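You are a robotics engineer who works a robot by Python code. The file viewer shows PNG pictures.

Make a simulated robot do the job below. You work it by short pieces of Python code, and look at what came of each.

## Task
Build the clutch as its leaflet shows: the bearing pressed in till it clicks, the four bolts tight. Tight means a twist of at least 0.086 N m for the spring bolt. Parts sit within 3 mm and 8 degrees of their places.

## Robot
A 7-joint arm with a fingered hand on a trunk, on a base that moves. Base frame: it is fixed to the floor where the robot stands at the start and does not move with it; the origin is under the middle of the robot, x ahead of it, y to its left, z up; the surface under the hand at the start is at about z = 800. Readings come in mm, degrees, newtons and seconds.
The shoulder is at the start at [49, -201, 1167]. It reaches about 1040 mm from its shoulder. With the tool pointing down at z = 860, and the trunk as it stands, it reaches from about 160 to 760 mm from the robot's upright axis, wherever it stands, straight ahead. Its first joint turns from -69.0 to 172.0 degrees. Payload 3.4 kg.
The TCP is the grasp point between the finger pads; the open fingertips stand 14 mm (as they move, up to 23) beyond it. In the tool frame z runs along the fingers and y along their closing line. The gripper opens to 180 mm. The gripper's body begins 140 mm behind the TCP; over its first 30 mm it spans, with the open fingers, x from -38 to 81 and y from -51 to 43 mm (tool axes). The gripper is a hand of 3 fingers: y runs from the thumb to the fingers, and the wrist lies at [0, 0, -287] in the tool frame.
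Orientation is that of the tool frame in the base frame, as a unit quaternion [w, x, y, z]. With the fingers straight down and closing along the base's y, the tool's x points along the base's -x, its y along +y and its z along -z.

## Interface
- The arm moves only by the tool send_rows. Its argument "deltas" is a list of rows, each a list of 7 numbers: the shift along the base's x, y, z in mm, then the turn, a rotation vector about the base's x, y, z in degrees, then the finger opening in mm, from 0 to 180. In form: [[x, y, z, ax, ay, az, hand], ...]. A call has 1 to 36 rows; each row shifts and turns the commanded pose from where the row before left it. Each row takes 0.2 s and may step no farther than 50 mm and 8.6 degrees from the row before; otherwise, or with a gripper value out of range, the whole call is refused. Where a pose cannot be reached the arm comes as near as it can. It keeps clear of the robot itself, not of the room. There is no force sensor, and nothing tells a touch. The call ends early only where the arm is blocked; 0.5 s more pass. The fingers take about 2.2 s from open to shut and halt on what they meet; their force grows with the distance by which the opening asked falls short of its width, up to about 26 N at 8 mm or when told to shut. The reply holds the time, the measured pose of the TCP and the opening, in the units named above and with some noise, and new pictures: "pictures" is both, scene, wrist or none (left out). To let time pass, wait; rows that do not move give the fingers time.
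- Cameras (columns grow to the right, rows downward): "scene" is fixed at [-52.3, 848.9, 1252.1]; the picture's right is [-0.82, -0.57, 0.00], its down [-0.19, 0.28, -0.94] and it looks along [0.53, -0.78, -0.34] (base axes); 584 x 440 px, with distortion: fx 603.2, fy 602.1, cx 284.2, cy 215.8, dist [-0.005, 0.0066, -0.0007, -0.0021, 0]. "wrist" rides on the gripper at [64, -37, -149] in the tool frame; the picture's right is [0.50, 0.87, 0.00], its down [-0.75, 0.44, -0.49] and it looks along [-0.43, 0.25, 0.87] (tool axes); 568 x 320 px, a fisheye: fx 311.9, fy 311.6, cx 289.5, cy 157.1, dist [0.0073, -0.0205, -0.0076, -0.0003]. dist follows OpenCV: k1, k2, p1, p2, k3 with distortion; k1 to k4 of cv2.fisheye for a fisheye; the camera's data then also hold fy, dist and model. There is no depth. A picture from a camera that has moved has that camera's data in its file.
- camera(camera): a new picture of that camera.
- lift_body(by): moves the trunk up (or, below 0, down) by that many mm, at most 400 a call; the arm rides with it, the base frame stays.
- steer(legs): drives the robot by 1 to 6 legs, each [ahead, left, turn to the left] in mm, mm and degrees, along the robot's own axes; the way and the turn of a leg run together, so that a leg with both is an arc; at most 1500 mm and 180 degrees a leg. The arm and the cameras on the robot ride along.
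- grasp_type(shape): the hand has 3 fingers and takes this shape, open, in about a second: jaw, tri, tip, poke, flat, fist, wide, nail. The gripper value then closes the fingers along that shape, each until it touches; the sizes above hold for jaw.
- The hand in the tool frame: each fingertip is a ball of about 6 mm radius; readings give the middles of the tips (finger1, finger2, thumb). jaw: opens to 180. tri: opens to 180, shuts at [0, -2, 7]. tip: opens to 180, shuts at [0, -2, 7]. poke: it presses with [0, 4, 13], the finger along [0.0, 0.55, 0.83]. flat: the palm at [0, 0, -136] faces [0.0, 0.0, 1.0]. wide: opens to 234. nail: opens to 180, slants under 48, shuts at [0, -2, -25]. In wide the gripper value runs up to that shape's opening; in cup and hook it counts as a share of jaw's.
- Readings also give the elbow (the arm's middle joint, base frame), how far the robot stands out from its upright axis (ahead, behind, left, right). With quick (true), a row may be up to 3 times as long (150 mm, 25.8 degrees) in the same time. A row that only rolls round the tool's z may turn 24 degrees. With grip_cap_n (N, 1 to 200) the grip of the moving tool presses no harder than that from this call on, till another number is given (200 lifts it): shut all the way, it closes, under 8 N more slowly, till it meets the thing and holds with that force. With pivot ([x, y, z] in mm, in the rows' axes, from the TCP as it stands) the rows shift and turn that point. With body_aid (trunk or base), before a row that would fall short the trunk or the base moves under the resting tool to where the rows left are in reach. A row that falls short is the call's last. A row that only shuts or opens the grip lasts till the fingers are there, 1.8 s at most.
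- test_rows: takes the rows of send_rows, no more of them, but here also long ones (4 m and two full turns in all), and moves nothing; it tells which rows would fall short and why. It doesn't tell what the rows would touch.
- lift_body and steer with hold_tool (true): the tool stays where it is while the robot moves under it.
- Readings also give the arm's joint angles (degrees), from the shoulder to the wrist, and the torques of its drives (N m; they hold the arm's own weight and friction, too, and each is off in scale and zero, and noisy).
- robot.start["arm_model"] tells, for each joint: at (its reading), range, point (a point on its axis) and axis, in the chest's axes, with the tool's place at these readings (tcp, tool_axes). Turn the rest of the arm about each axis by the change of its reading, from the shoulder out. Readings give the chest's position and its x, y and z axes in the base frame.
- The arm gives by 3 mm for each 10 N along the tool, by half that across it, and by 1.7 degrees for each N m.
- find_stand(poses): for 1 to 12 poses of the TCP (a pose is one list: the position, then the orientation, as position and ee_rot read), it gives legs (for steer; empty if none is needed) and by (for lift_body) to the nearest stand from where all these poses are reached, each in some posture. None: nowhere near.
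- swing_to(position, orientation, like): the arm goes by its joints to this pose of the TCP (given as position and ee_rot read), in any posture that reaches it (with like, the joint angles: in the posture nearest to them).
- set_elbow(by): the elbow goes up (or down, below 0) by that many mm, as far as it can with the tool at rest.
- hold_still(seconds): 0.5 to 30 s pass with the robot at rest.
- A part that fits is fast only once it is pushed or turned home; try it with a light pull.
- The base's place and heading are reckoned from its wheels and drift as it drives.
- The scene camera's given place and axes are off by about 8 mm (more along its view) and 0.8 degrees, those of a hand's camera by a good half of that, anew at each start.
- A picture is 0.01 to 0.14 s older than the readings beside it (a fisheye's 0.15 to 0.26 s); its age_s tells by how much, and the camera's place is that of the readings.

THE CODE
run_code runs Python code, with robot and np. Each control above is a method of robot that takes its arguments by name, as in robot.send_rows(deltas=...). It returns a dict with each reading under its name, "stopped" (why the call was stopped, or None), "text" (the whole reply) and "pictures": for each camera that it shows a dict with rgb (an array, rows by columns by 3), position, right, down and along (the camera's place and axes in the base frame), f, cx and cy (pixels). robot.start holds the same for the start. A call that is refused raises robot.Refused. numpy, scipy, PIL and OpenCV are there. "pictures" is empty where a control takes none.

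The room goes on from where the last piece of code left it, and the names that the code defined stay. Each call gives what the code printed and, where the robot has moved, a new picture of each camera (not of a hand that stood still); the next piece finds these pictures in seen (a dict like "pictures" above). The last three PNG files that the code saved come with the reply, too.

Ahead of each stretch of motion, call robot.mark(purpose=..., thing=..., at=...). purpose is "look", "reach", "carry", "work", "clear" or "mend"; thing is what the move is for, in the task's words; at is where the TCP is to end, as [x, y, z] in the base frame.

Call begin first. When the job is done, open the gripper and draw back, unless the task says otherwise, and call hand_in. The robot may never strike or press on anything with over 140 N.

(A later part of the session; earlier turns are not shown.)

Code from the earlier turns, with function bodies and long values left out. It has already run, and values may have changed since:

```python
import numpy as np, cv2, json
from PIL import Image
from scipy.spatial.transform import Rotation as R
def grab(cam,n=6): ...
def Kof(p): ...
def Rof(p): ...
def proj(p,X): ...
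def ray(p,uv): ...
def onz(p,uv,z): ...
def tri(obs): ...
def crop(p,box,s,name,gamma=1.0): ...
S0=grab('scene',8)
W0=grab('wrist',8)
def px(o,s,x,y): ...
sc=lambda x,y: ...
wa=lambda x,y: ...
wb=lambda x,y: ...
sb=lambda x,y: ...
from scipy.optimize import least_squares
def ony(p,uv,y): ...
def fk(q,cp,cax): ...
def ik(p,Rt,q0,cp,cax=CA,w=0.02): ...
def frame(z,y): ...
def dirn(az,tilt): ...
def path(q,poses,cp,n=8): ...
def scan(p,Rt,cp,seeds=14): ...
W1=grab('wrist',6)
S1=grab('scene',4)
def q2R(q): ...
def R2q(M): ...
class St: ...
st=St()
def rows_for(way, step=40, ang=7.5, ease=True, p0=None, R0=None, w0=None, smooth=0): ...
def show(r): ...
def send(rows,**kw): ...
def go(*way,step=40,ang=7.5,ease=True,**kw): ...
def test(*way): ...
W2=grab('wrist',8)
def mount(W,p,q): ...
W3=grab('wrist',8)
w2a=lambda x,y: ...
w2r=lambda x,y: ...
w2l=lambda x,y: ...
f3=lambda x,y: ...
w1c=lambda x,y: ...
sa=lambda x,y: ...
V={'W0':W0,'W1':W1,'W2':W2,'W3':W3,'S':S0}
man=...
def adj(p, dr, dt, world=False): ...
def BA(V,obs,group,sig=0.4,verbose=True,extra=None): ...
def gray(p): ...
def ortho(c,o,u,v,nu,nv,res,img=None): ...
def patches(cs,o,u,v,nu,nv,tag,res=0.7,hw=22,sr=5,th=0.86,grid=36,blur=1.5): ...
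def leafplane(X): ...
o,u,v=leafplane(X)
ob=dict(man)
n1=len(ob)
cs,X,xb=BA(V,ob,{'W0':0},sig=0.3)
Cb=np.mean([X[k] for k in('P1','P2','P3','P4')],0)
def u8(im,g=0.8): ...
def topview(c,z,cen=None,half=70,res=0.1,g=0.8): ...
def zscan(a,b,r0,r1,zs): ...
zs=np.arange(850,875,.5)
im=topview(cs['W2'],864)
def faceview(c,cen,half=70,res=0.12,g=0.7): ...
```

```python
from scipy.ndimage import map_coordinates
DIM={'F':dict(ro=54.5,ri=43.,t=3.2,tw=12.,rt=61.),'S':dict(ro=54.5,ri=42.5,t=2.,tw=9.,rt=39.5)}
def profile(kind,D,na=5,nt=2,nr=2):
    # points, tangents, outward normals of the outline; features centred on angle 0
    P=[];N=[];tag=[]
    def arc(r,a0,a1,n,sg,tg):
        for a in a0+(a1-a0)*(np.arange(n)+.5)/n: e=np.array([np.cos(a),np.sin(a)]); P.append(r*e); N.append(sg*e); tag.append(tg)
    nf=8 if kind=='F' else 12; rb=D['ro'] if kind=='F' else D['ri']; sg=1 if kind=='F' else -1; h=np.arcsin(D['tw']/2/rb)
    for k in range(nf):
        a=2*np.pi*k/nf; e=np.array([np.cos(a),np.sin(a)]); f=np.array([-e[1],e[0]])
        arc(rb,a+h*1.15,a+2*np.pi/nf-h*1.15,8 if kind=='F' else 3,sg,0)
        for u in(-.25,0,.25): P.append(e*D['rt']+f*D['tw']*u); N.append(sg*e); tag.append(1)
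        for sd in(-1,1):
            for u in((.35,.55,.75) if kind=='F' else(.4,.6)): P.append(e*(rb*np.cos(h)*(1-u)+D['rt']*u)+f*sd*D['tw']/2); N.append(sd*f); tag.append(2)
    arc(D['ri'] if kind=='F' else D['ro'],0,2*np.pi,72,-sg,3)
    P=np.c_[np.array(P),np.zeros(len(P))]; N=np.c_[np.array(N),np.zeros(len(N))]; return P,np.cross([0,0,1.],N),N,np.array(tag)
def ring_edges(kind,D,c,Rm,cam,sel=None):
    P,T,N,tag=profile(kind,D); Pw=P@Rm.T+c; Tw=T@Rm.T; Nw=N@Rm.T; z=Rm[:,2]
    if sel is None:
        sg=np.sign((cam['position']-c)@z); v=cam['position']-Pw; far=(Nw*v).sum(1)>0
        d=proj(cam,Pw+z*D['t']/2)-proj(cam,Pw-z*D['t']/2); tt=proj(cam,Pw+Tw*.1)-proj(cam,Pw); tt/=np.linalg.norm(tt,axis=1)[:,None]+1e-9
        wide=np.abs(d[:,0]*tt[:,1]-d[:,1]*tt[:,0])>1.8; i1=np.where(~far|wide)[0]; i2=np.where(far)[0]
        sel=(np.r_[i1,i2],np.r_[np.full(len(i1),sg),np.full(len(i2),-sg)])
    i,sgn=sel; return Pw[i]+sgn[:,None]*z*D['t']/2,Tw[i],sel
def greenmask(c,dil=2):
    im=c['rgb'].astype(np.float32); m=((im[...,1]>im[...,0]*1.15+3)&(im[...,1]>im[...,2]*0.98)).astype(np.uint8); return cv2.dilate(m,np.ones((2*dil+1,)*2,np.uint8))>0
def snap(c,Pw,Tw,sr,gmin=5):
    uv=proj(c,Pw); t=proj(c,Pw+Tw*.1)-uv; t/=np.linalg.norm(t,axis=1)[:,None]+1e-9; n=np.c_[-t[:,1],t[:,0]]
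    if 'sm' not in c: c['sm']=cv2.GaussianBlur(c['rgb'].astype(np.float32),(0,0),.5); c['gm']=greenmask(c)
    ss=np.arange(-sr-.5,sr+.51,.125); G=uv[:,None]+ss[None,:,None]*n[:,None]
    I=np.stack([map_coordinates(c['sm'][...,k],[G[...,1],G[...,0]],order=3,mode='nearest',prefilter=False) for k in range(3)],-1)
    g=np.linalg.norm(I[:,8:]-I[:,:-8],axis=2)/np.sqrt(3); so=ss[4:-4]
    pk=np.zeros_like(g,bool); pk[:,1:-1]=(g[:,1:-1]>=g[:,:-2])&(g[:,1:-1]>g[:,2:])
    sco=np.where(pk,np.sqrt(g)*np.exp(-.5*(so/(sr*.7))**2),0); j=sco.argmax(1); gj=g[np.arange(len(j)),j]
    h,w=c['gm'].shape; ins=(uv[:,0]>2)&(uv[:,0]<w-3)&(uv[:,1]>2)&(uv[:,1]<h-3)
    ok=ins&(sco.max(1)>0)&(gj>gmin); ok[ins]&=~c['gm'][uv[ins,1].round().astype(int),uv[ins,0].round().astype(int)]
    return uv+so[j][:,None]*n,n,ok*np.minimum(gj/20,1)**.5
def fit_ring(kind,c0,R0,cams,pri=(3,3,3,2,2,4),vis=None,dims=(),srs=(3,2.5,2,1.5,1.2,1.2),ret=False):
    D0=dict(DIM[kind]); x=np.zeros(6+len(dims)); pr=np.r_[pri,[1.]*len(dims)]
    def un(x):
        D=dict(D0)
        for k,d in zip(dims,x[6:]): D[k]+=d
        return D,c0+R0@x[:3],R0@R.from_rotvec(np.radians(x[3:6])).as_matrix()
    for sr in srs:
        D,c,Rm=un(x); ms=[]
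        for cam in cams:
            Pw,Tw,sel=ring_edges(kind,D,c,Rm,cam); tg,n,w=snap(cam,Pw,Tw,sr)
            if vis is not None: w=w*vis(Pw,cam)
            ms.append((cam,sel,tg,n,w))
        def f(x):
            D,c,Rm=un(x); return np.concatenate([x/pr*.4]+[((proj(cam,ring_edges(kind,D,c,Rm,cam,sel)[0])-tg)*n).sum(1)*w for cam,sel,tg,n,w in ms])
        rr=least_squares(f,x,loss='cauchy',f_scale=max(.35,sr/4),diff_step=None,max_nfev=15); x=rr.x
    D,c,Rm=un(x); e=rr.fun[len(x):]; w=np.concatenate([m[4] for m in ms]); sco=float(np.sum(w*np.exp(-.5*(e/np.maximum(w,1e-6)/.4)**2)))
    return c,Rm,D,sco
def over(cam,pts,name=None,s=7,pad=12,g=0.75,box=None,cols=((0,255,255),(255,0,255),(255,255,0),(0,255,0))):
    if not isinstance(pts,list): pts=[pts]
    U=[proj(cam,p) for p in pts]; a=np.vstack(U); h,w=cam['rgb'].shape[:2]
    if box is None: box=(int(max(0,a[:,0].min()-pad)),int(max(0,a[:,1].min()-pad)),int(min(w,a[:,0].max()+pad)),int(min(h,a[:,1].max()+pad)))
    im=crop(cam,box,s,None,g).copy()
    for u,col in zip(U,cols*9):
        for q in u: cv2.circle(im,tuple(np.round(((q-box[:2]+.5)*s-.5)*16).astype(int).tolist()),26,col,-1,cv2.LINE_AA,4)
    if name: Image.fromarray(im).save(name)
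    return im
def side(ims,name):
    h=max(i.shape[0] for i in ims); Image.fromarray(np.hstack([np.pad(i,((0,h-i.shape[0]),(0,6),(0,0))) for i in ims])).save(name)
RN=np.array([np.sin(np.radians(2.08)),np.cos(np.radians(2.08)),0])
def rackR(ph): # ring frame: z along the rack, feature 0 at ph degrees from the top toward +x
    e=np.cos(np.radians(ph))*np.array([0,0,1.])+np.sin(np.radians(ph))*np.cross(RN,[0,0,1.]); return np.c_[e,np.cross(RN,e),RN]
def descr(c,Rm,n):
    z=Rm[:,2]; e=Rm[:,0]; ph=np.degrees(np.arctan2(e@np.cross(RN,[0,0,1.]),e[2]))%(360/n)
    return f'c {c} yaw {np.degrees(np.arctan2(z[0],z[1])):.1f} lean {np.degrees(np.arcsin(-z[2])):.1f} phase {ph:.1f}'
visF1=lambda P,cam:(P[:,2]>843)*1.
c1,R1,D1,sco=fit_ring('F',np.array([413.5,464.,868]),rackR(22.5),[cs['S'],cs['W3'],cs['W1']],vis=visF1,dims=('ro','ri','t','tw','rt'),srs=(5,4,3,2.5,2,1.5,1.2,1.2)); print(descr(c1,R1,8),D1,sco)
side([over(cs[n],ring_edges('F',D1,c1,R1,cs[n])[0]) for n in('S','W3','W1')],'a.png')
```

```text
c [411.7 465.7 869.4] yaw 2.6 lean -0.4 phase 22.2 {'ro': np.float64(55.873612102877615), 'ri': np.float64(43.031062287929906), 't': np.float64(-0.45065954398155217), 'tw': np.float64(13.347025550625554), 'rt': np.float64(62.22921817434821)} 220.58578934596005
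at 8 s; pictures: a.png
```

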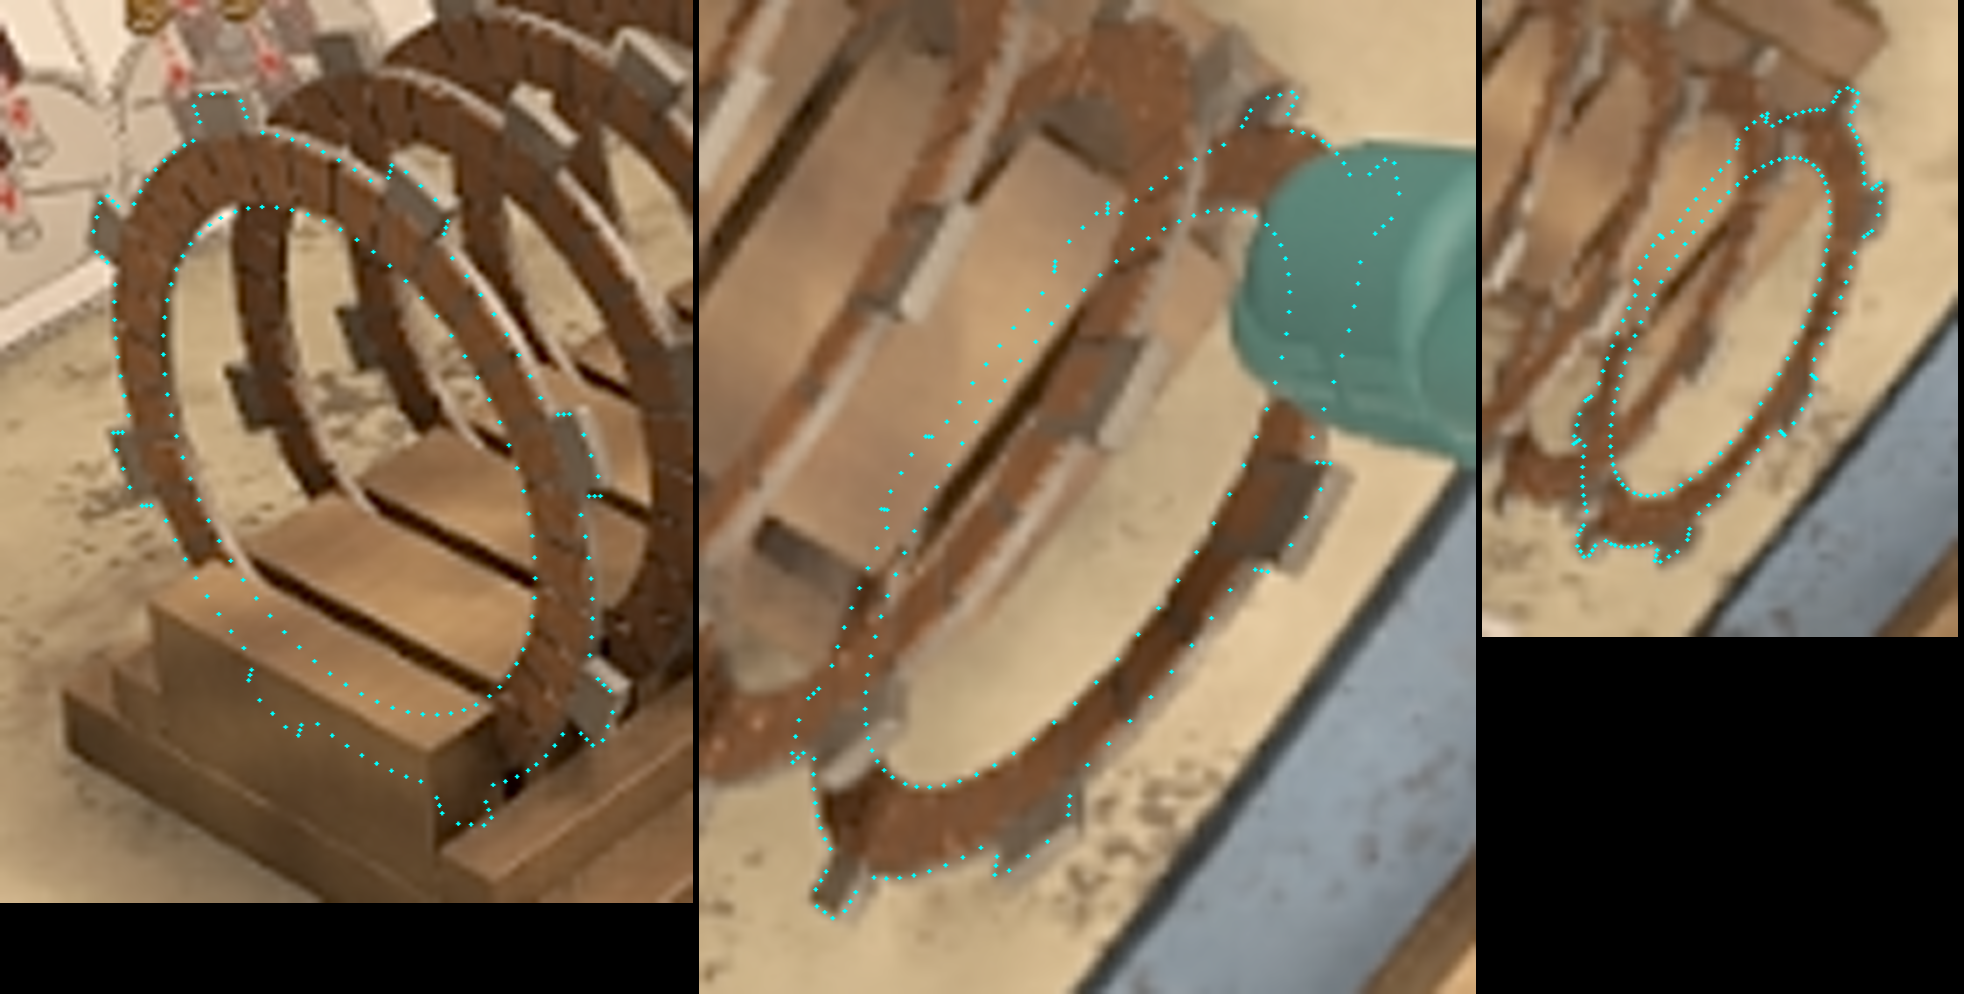

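```python
DIM['F'].update(ro=55.,ri=43.5,t=3.2,tw=12.,rt=61.5)
c1,R1,D1,sco=fit_ring('F',c1,R1,[cs['S'],cs['W3'],cs['W1']],vis=visF1,srs=(2,1.5,1.2))
c1,R1,D1,sco=fit_ring('F',c1,R1,[cs['S'],cs['W3'],cs['W1']],vis=visF1,dims=('ro','ri','t','tw','rt'),srs=(1.5,1.2,1.2,1.)); print(descr(c1,R1,8),{k:round(float(v),2) for k,v in D1.items()},sco)
side([over(cs[n],ring_edges('F',D1,c1,R1,cs[n])[0]) for n in('S','W3','W1')],'a.png')
DIM['F']=D1
rack={0:(c1,R1)}
for i in range(1,5):
    c0=rack[i-1][0]-24.5*RN
    c,Rm,_,sco=fit_ring('F',c0,rackR(22.5),[cs['S'],cs['W3'],cs['W1']],vis=visF1,srs=(2.5,2,1.5,1.2,1.)); rack[i]=(c,Rm); print(i,descr(c,Rm,8),sco,(c-c1)@RN)
best=[]
for ph in range(0,30,5):
    c,Rm,_,sco=fit_ring('S',c1-194*RN,rackR(ph),[cs['S'],cs['W2'],cs['W1']],vis=visF1,srs=(3,2,1.5,1.2)); print(ph,descr(c,Rm,12),sco); best.append((sco,c,Rm))
sco,c9,R9=max(best,key=lambda t:t[0])
c9,R9,D9,sco=fit_ring('S',c9,R9,[cs['S'],cs['W2'],cs['W1']],vis=visF1,dims=('ro','ri','tw','rt'),srs=(1.5,1.2,1.2,1)); print(descr(c9,R9,12),{k:round(float(v),2) for k,v in D9.items()},sco,(c9-c1)@RN)
side([over(cs[n],ring_edges('S',D9,c9,R9,cs[n])[0],s=9) for n in('S','W2')],'b.png')
```

```text
c [410.7 465.6 871.1] yaw 2.3 lean 0.1 phase 22.3 {'ro': 54.85, 'ri': 43.51, 't': 2.63, 'tw': 11.81, 'rt': 62.13} 300.3550587401547
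1 c [409.8 441.4 871.1] yaw 2.3 lean 0.2 phase 22.2 253.31893899847194 -24.165268292050538
2 c [408.9 417.3 871. ] yaw 2.3 lean 0.2 phase 22.2 252.24577641588257 -48.29966774617948
3 c [408.  393.3 871.5] yaw 2.3 lean 0.2 phase 22.1 262.4905898553492 -72.32728735567538
4 c [406.7 369.2 871.5] yaw 2.4 lean 0.5 phase 22.3 237.92676967583387 -96.47987273440214
0 c [402.7 272.5 867.8] yaw 1.9 lean -0.5 phase 3.7 119.61331787192664
5 c [402.8 272.1 870. ] yaw 1.3 lean 0.7 phase 8.3 102.51479982693786
10 c [403.  272.1 870. ] yaw 1.3 lean 0.8 phase 8.6 101.62180978176278
15 c [402.8 272.7 868.1] yaw 1.9 lean -0.9 phase 11.7 118.90053432595452
20 c [403.2 273.3 866.3] yaw 2.3 lean -0.1 phase 22.4 143.70423507502585
25 c [402.8 272.6 867.8] yaw 1.8 lean -0.5 phase 23.2 137.0565272711503
c [402.8 273.5 866. ] yaw 2.6 lean 0.1 phase 22.1 {'ro': 54.38, 'ri': 42.36, 't': 2.0, 'tw': 8.48, 'rt': 39.37} 177.025197244997 -192.22093941139858
at 8 s; pictures: a.png, b.png
```

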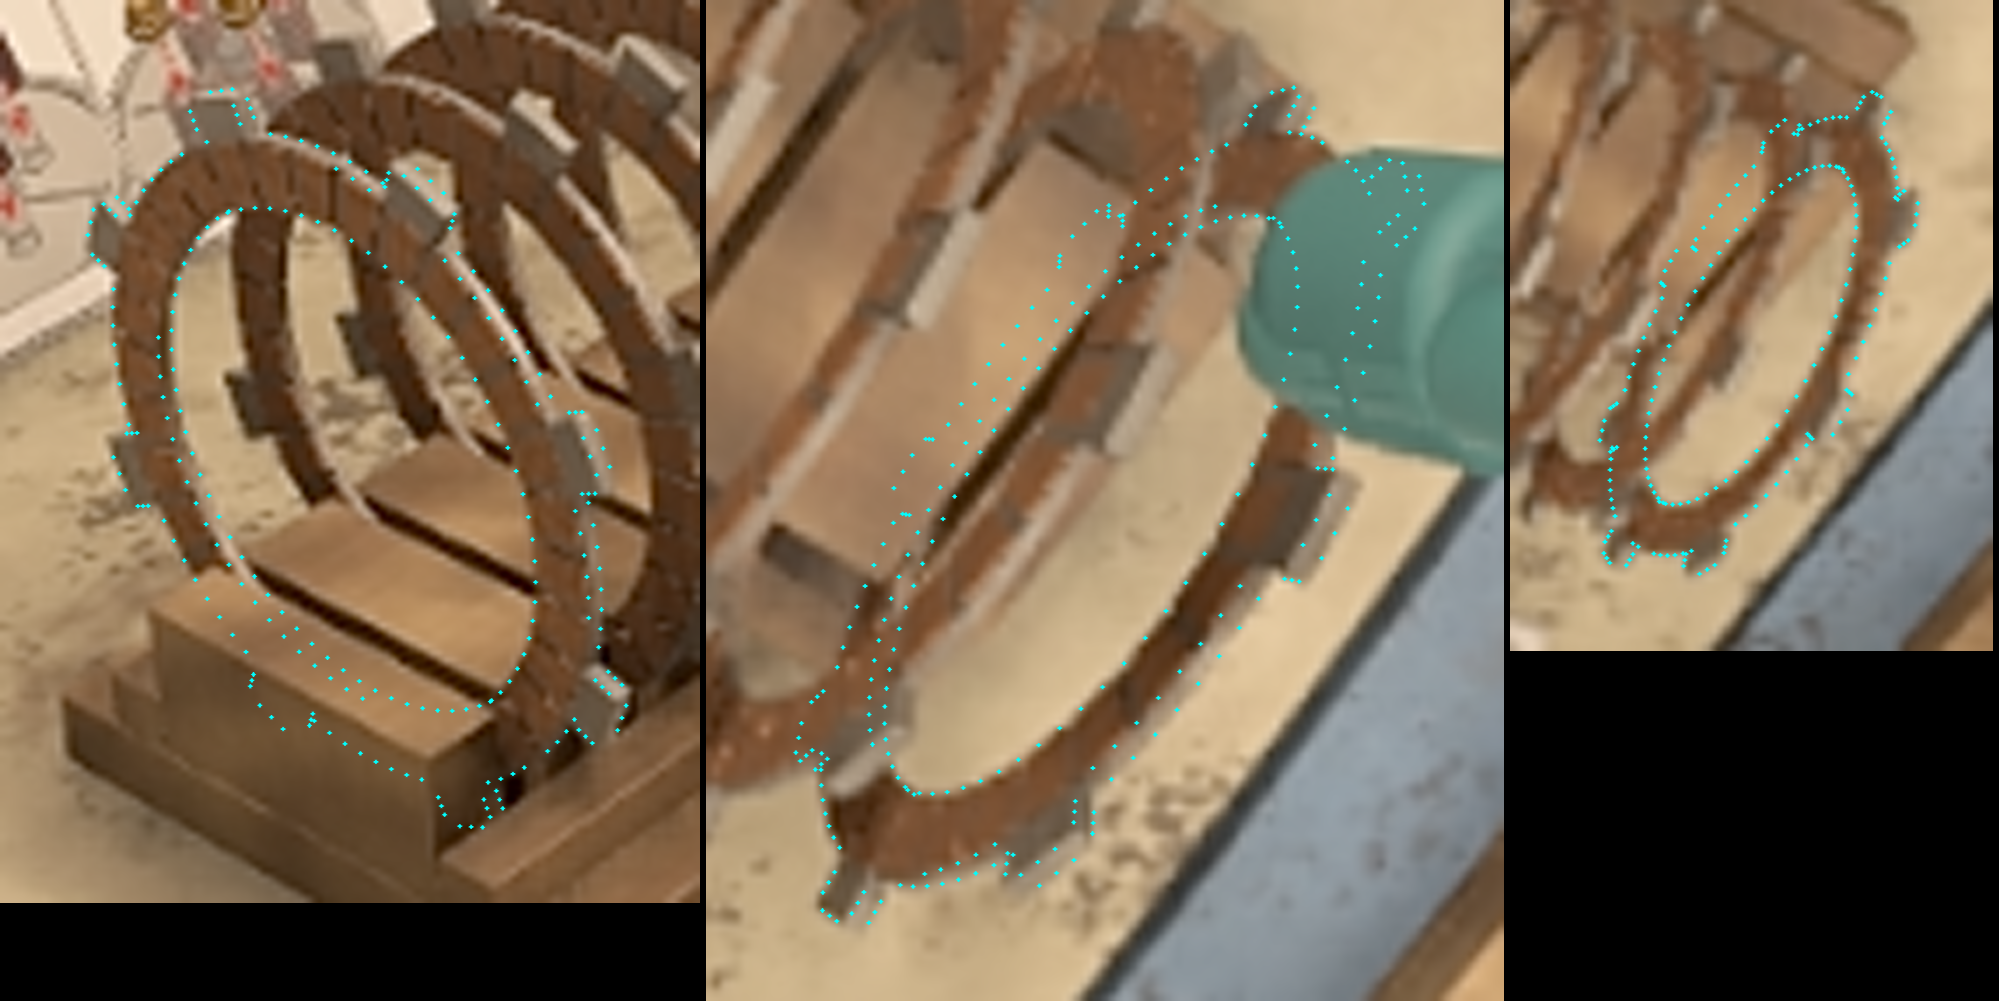

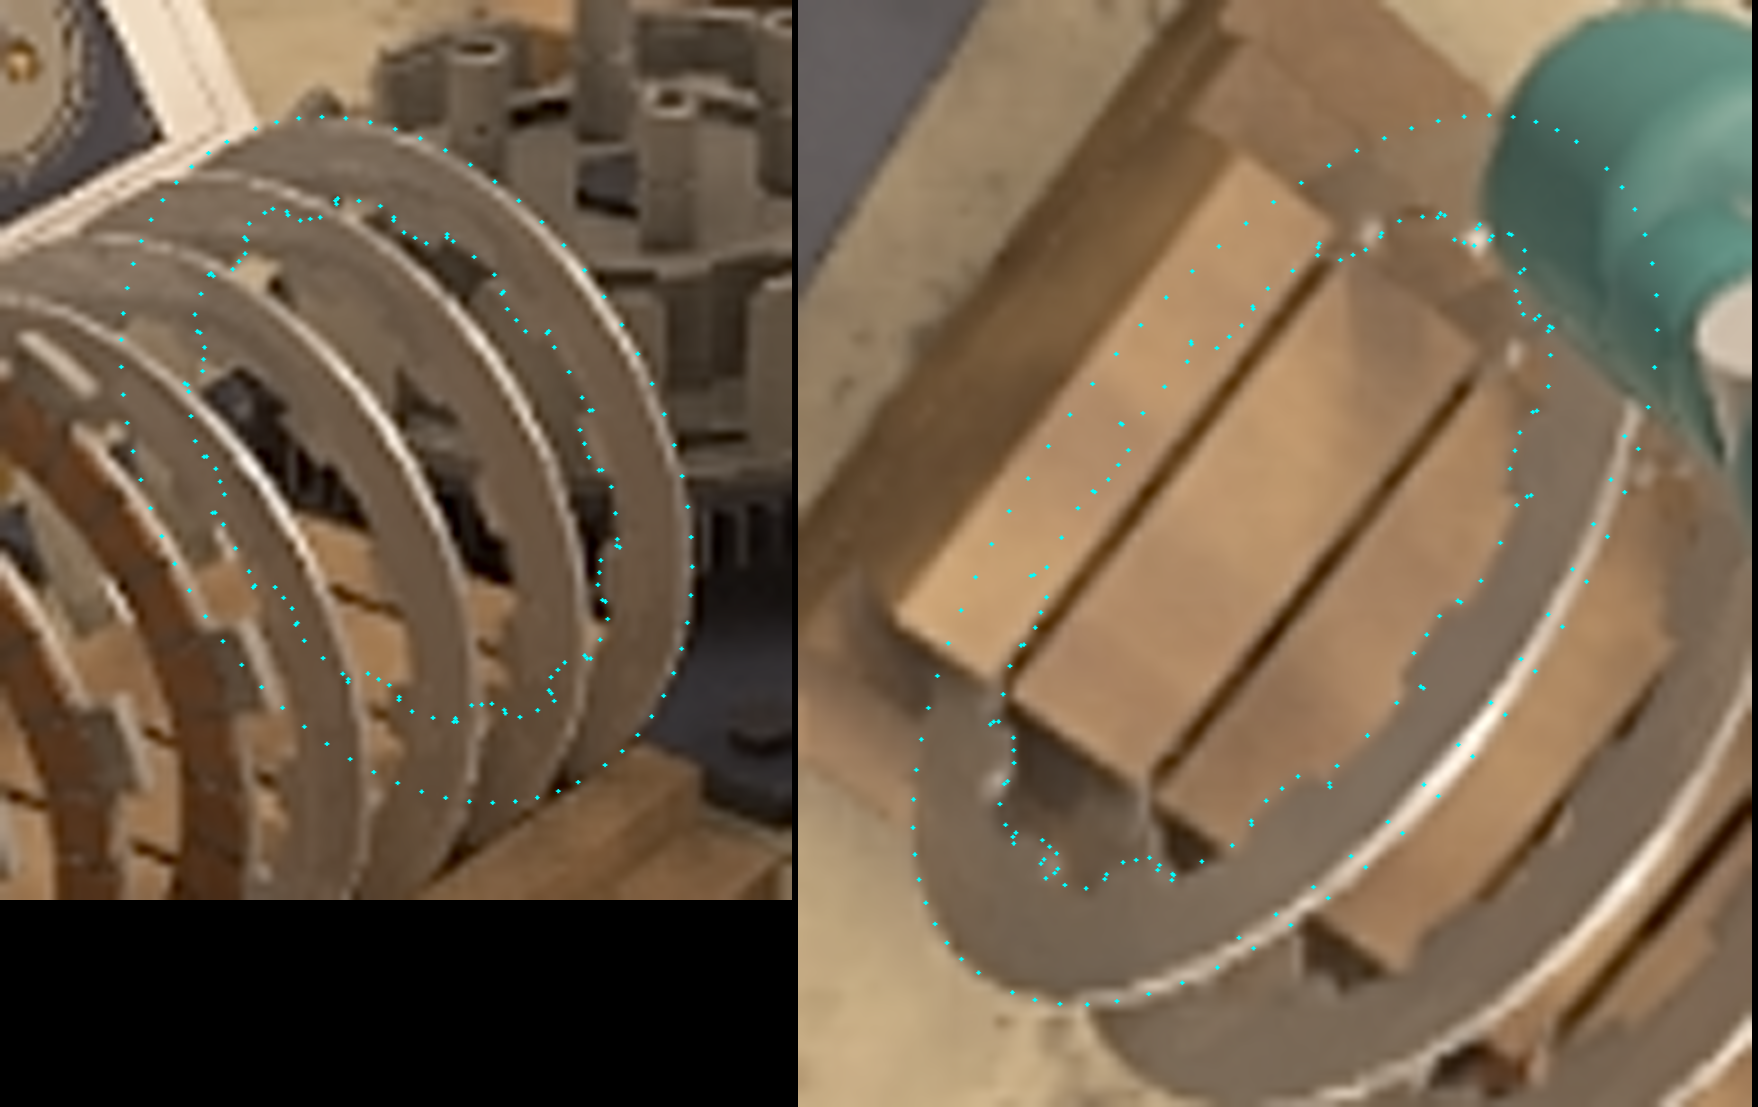

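```python
DIM['F'].update(ro=55.,ri=43.5,t=3.,tw=12.,rt=62.); DIM['S'].update(ro=54.5,ri=42.4,t=1.8,tw=8.5,rt=39.4)
RN=np.array([np.sin(np.radians(2.3)),np.cos(np.radians(2.3)),0]); RP=frame([0,0,-1],RN)
MOUNT=xb[:6].copy(); SCN=xb[6:12].copy()
def wrist(n=5): return adj(grab('wrist',n),MOUNT[:3],MOUNT[3:])
def scene(n=5): return adj(grab('scene',n),SCN[:3],SCN[3:])
def tips(r): return np.array(r['fingertips'])@q2R(r['ee_rot']).T+r['position']
pk=c1+2.5*RN+[0,0,55.5]
r4=go((pk+[0,0,28],RP,22))
print(r4['fingertips'])
W4r=grab('wrist',8); S4r=grab('scene',6); W4=adj(W4r,MOUNT[:3],MOUNT[3:]); S4=adj(S4r,SCN[:3],SCN[3:])
T=np.array(r4['fingertips'])@st.R.T+st.p
over(W4,[ring_edges('F',DIM['F'],c1,R1,W4)[0],T],'a.png',pad=50); over(S4,[ring_edges('F',DIM['F'],c1,R1,S4)[0],T],'b.png',pad=60,s=6)
```

```text
t 10.3 pos [411.7, 466.3, 954.2] dp [ 0.9 -1.8 -0.4] dR [ 0.5 -0.   0. ] w 21.7 q [103.  -0. -89.  71.  97. -93. -16.]  
[[15.3, 7.9, 6.5], [-14.7, 9.0, 6.9], [0.0, -18.0, 6.3]]
at 10 s; pictures: scene, wrist, a.png, b.png
```

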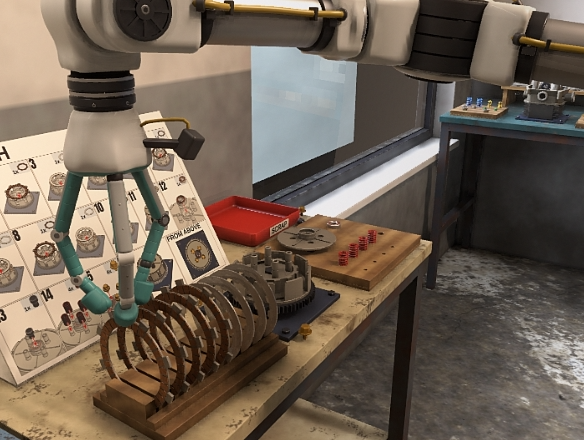

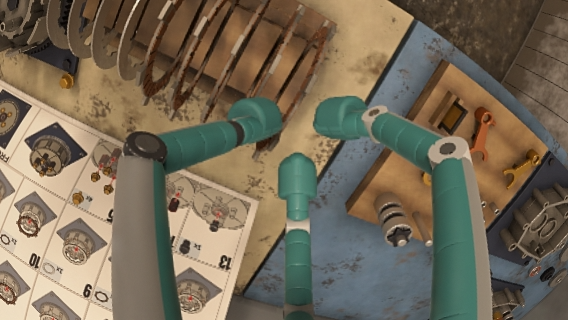

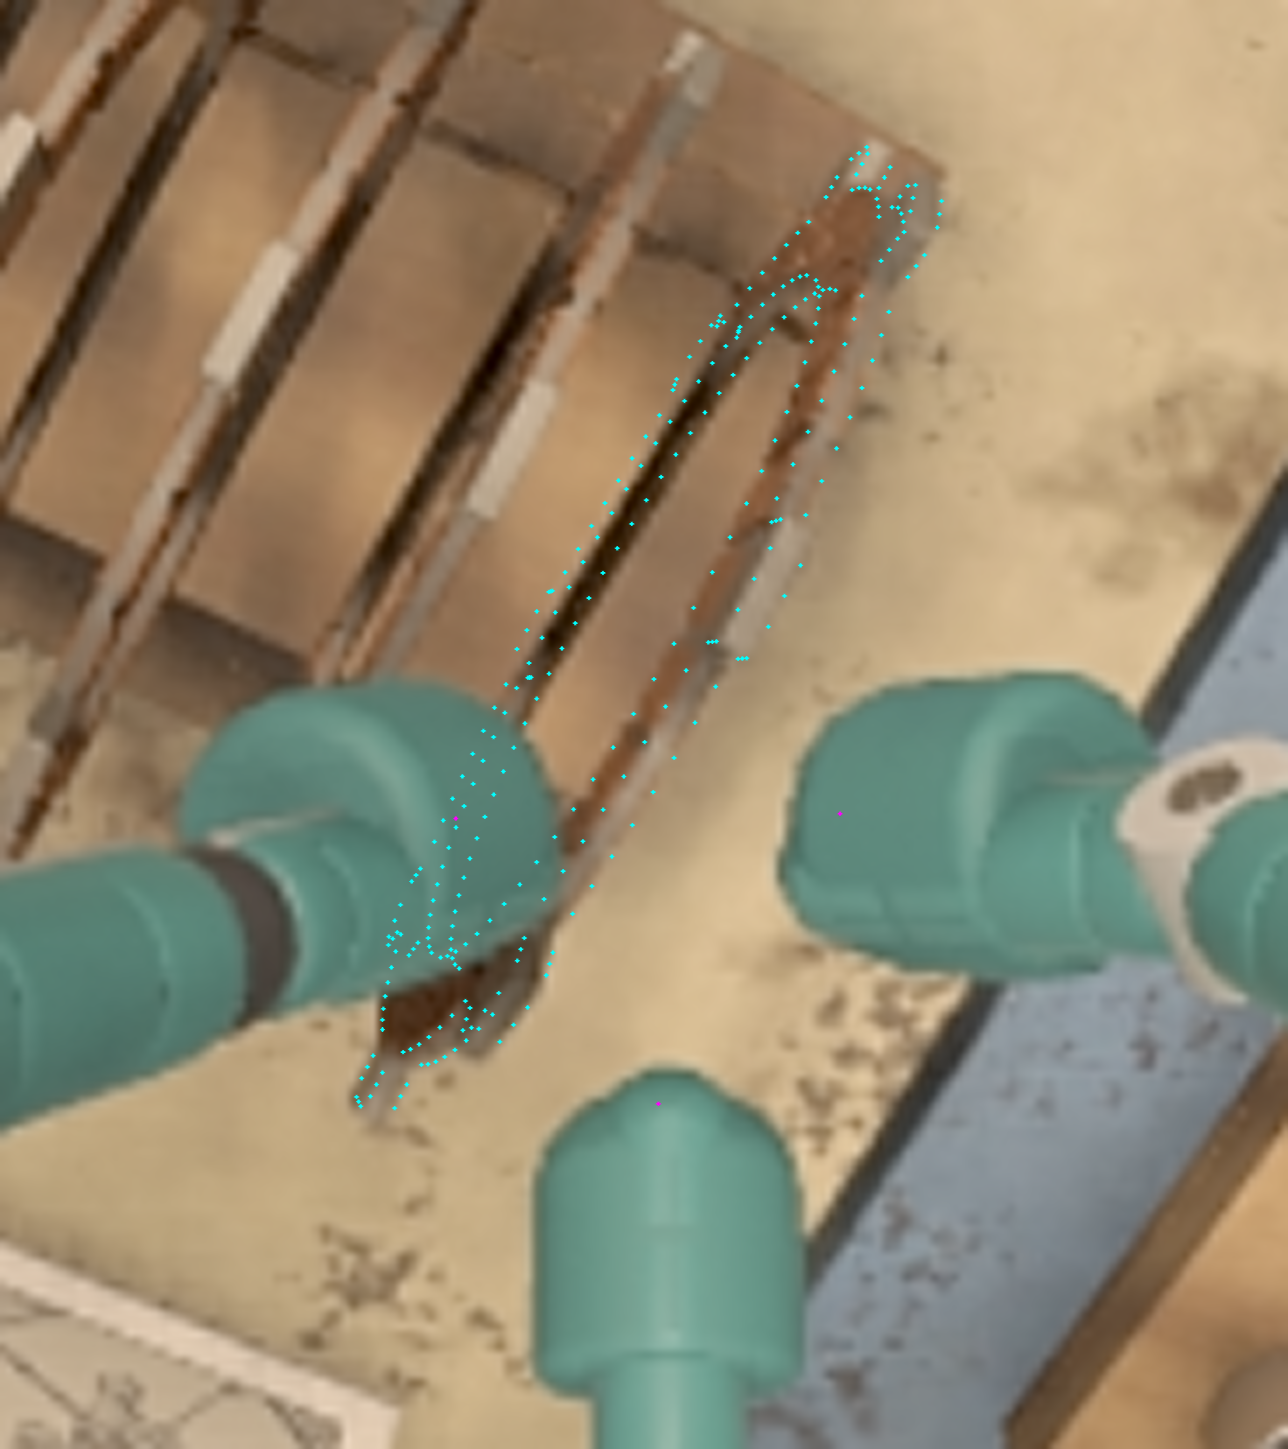

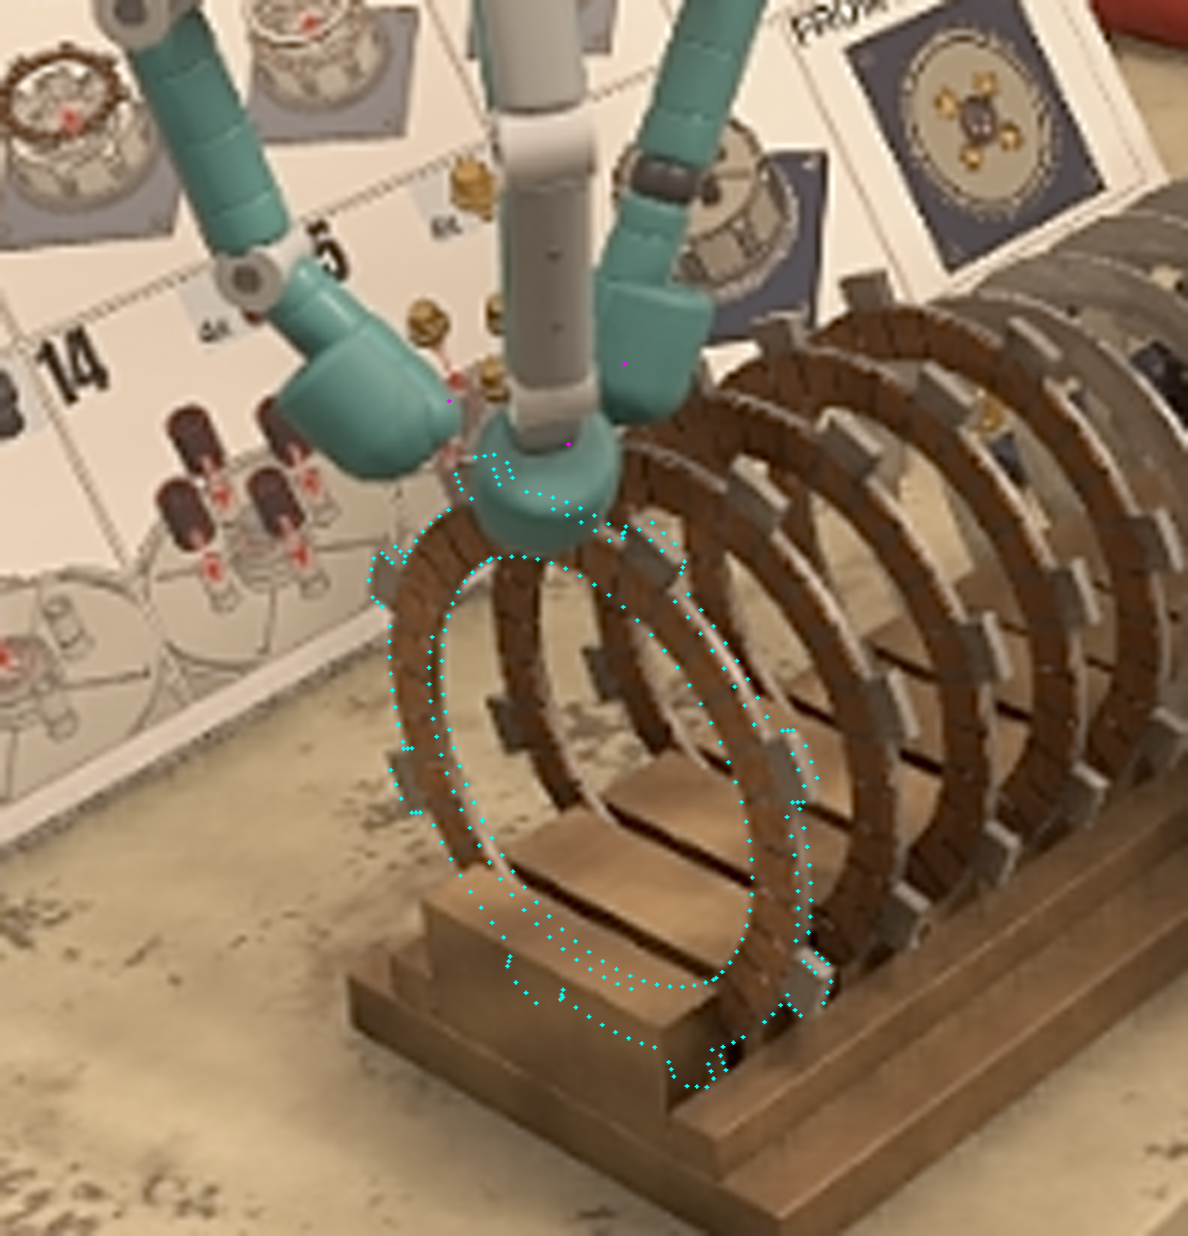

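```python
def boxof(cam,pts,pad):
    a=np.vstack([proj(cam,p) for p in pts]); h,w=cam['rgb'].shape[:2]
    return (int(max(0,a[:,0].min()-pad)),int(max(0,a[:,1].min()-pad)),int(min(w,a[:,0].max()+pad)),int(min(h,a[:,1].max()+pad)))
bw=boxof(W4,[ring_edges('F',DIM['F'],c1,R1,W4)[0],T],50); bs=boxof(S4,[ring_edges('F',DIM['F'],c1,R1,S4)[0],T],60); print(bw,bs)
ball,e=tri([(W4,px(bw,7,668,1128)),(S4,px(bs,6,432,415))]); print(ball,e,'model',T[1],'cmd',st.p)
def toolpose(W):  # TCP pose implied by a raw wrist picture
    Rt=Rof(W).T@RCAM.T; return W['position']-Rt@PCAM,Rt
RCAM=np.array([[.5,np.sqrt(.75),0],[-.7533,.4349,-.4933],[-.4272,.2466,.8699]]).T; PCAM=np.array([63.9,-36.9,-148.6])
print(toolpose(W4r)[0],toolpose(W3)[0],toolpose(W2)[0],toolpose(W1)[0],toolpose(W0)[0])
for nm,uv in(('pin',(248,282)),('capbottom',(385,478)),('capcorner',(278,400)),('ball',(432,415)),('knuckle',(135,12))):
    d=ray(S4,px(bs,6,*uv))[0]; e=st.R@np.array([-.866,.5,0]); n=np.cross(e,[0,0,1]); t=((ball-S4['position'])@n)/(d@n); P=S4['position']+t*d-ball; print(nm,round(P@e,1),round(P[2],1))
S1c=adj(S1,SCN[:3],SCN[3:]); T1=np.array([[83.5,47.8,7.0],[-83.0,47.8,6.4],[0.2,-96.1,6.5]])@toolpose(W1)[1].T+toolpose(W1)[0]
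over(S1c,T1,'a.png',pad=45,s=6); crop(S4,(50,230,180,345),12,'b.png')
```

```text
(202, 0, 386, 207) (35, 234, 233, 440)
[428.4 478.8 945.3] [array([-0.1, -0.7]), array([-0.4, -0.2])] model [425.8 476.5 947.7] cmd [410.8 468.1 954.6]
[411.9 467.  956.1] [418.4 398.9 975.7] [445.7 168.4 980.2] [ 239.9  315.5 1123. ] [ 468.3  -14.6 1121.4]
pin 30.3 24.1
capbottom 9.5 -13.2
capcorner 27.5 1.2
ball -0.4 -0.2
knuckle 44.4 74.1
at 10 s; pictures: a.png, b.png
```

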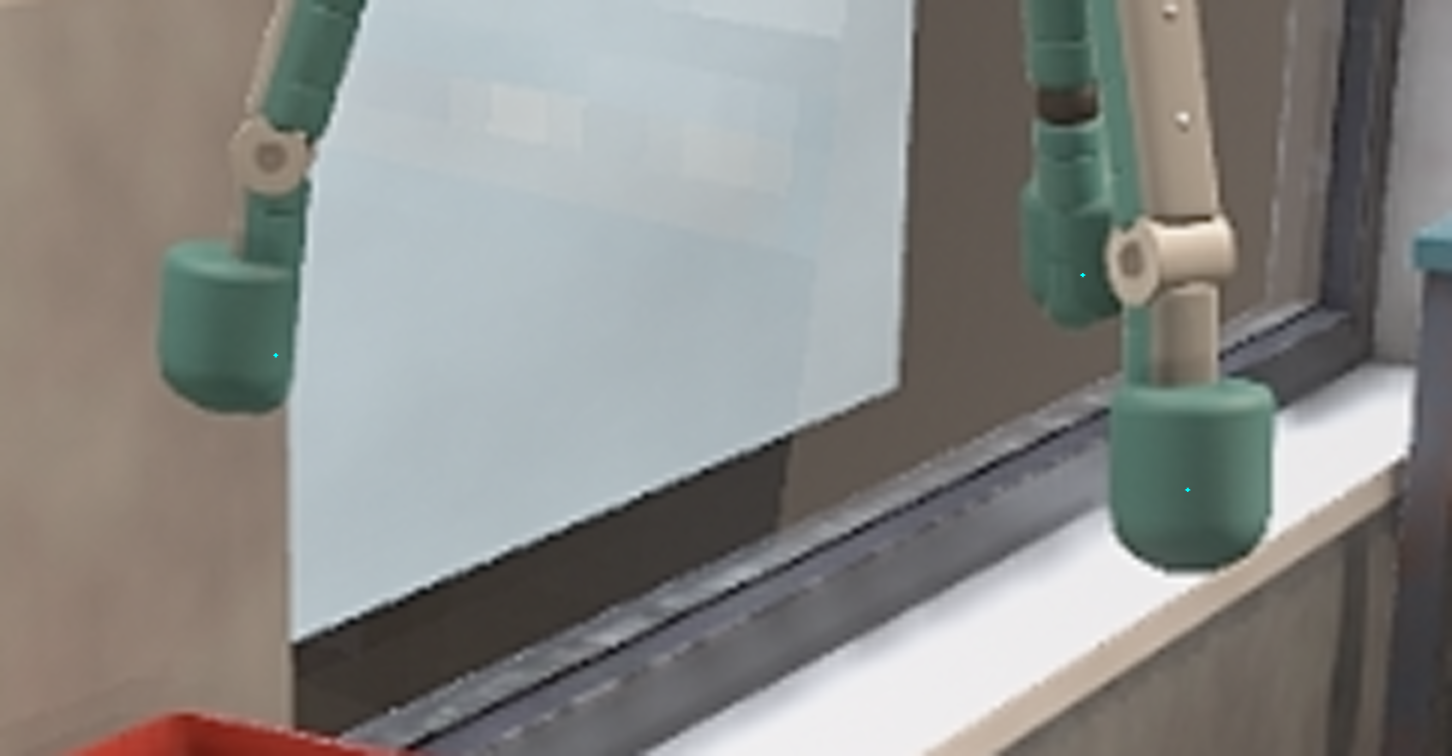

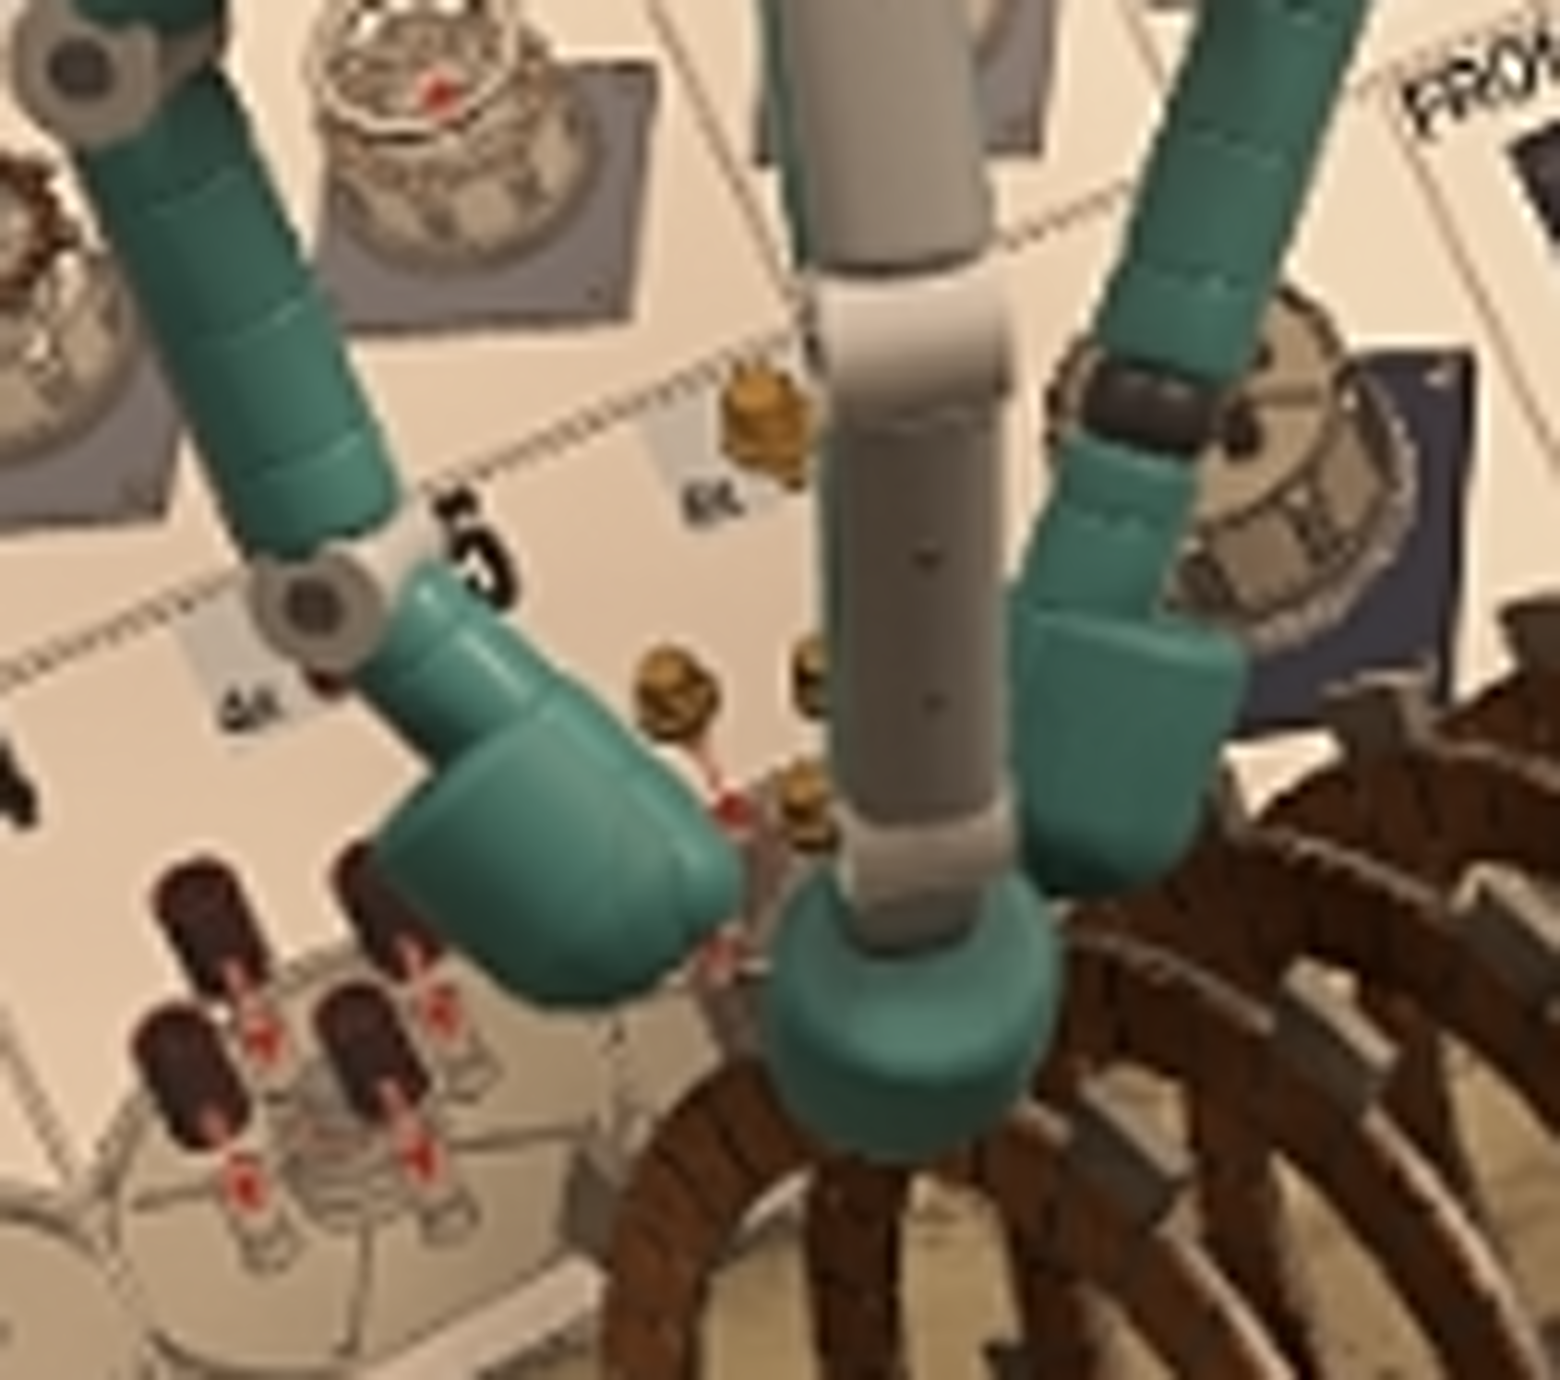

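```python
print(r4['joint torques'])
r5=go((st.p+[-1,-1,-13],RP,22),step=5,ease=False)
print(r5['fingertips'],r5['joint torques'])
W5r=grab('wrist',6); S5r=grab('scene',6); W5=adj(W5r,MOUNT[:3],MOUNT[3:]); S5=adj(S5r,SCN[:3],SCN[3:]); print(toolpose(W5r)[0])
side([crop(S4,(90,270,180,345),10,None),crop(S5,(90,270,180,345),10,None)],'a.png')
over(W5,[ring_edges('F',DIM['F'],*rack[0],W5)[0],ring_edges('F',DIM['F'],*rack[1],W5)[0]],'b.png',pad=30)
```

```text
[13.91, 2.28, 10.98, 4.65, -0.77, 0.07, -0.07]
t 11.3 pos [410.3, 465.2, 941.6] dp [ 0.5 -1.9  0. ] dR [ 0.3 -0.   0. ] w 21.8 q [102.   0. -90.  72.  97. -92. -16.]  
[[14.9, 8.9, 6.4], [-14.7, 9.0, 6.9], [0.0, -18.0, 6.3]] [13.75, 1.66, 11.09, 4.13, -0.88, 0.06, -0.12]
[411.  465.1 940.2]
at 11 s; pictures: scene, wrist, a.png, b.png
```

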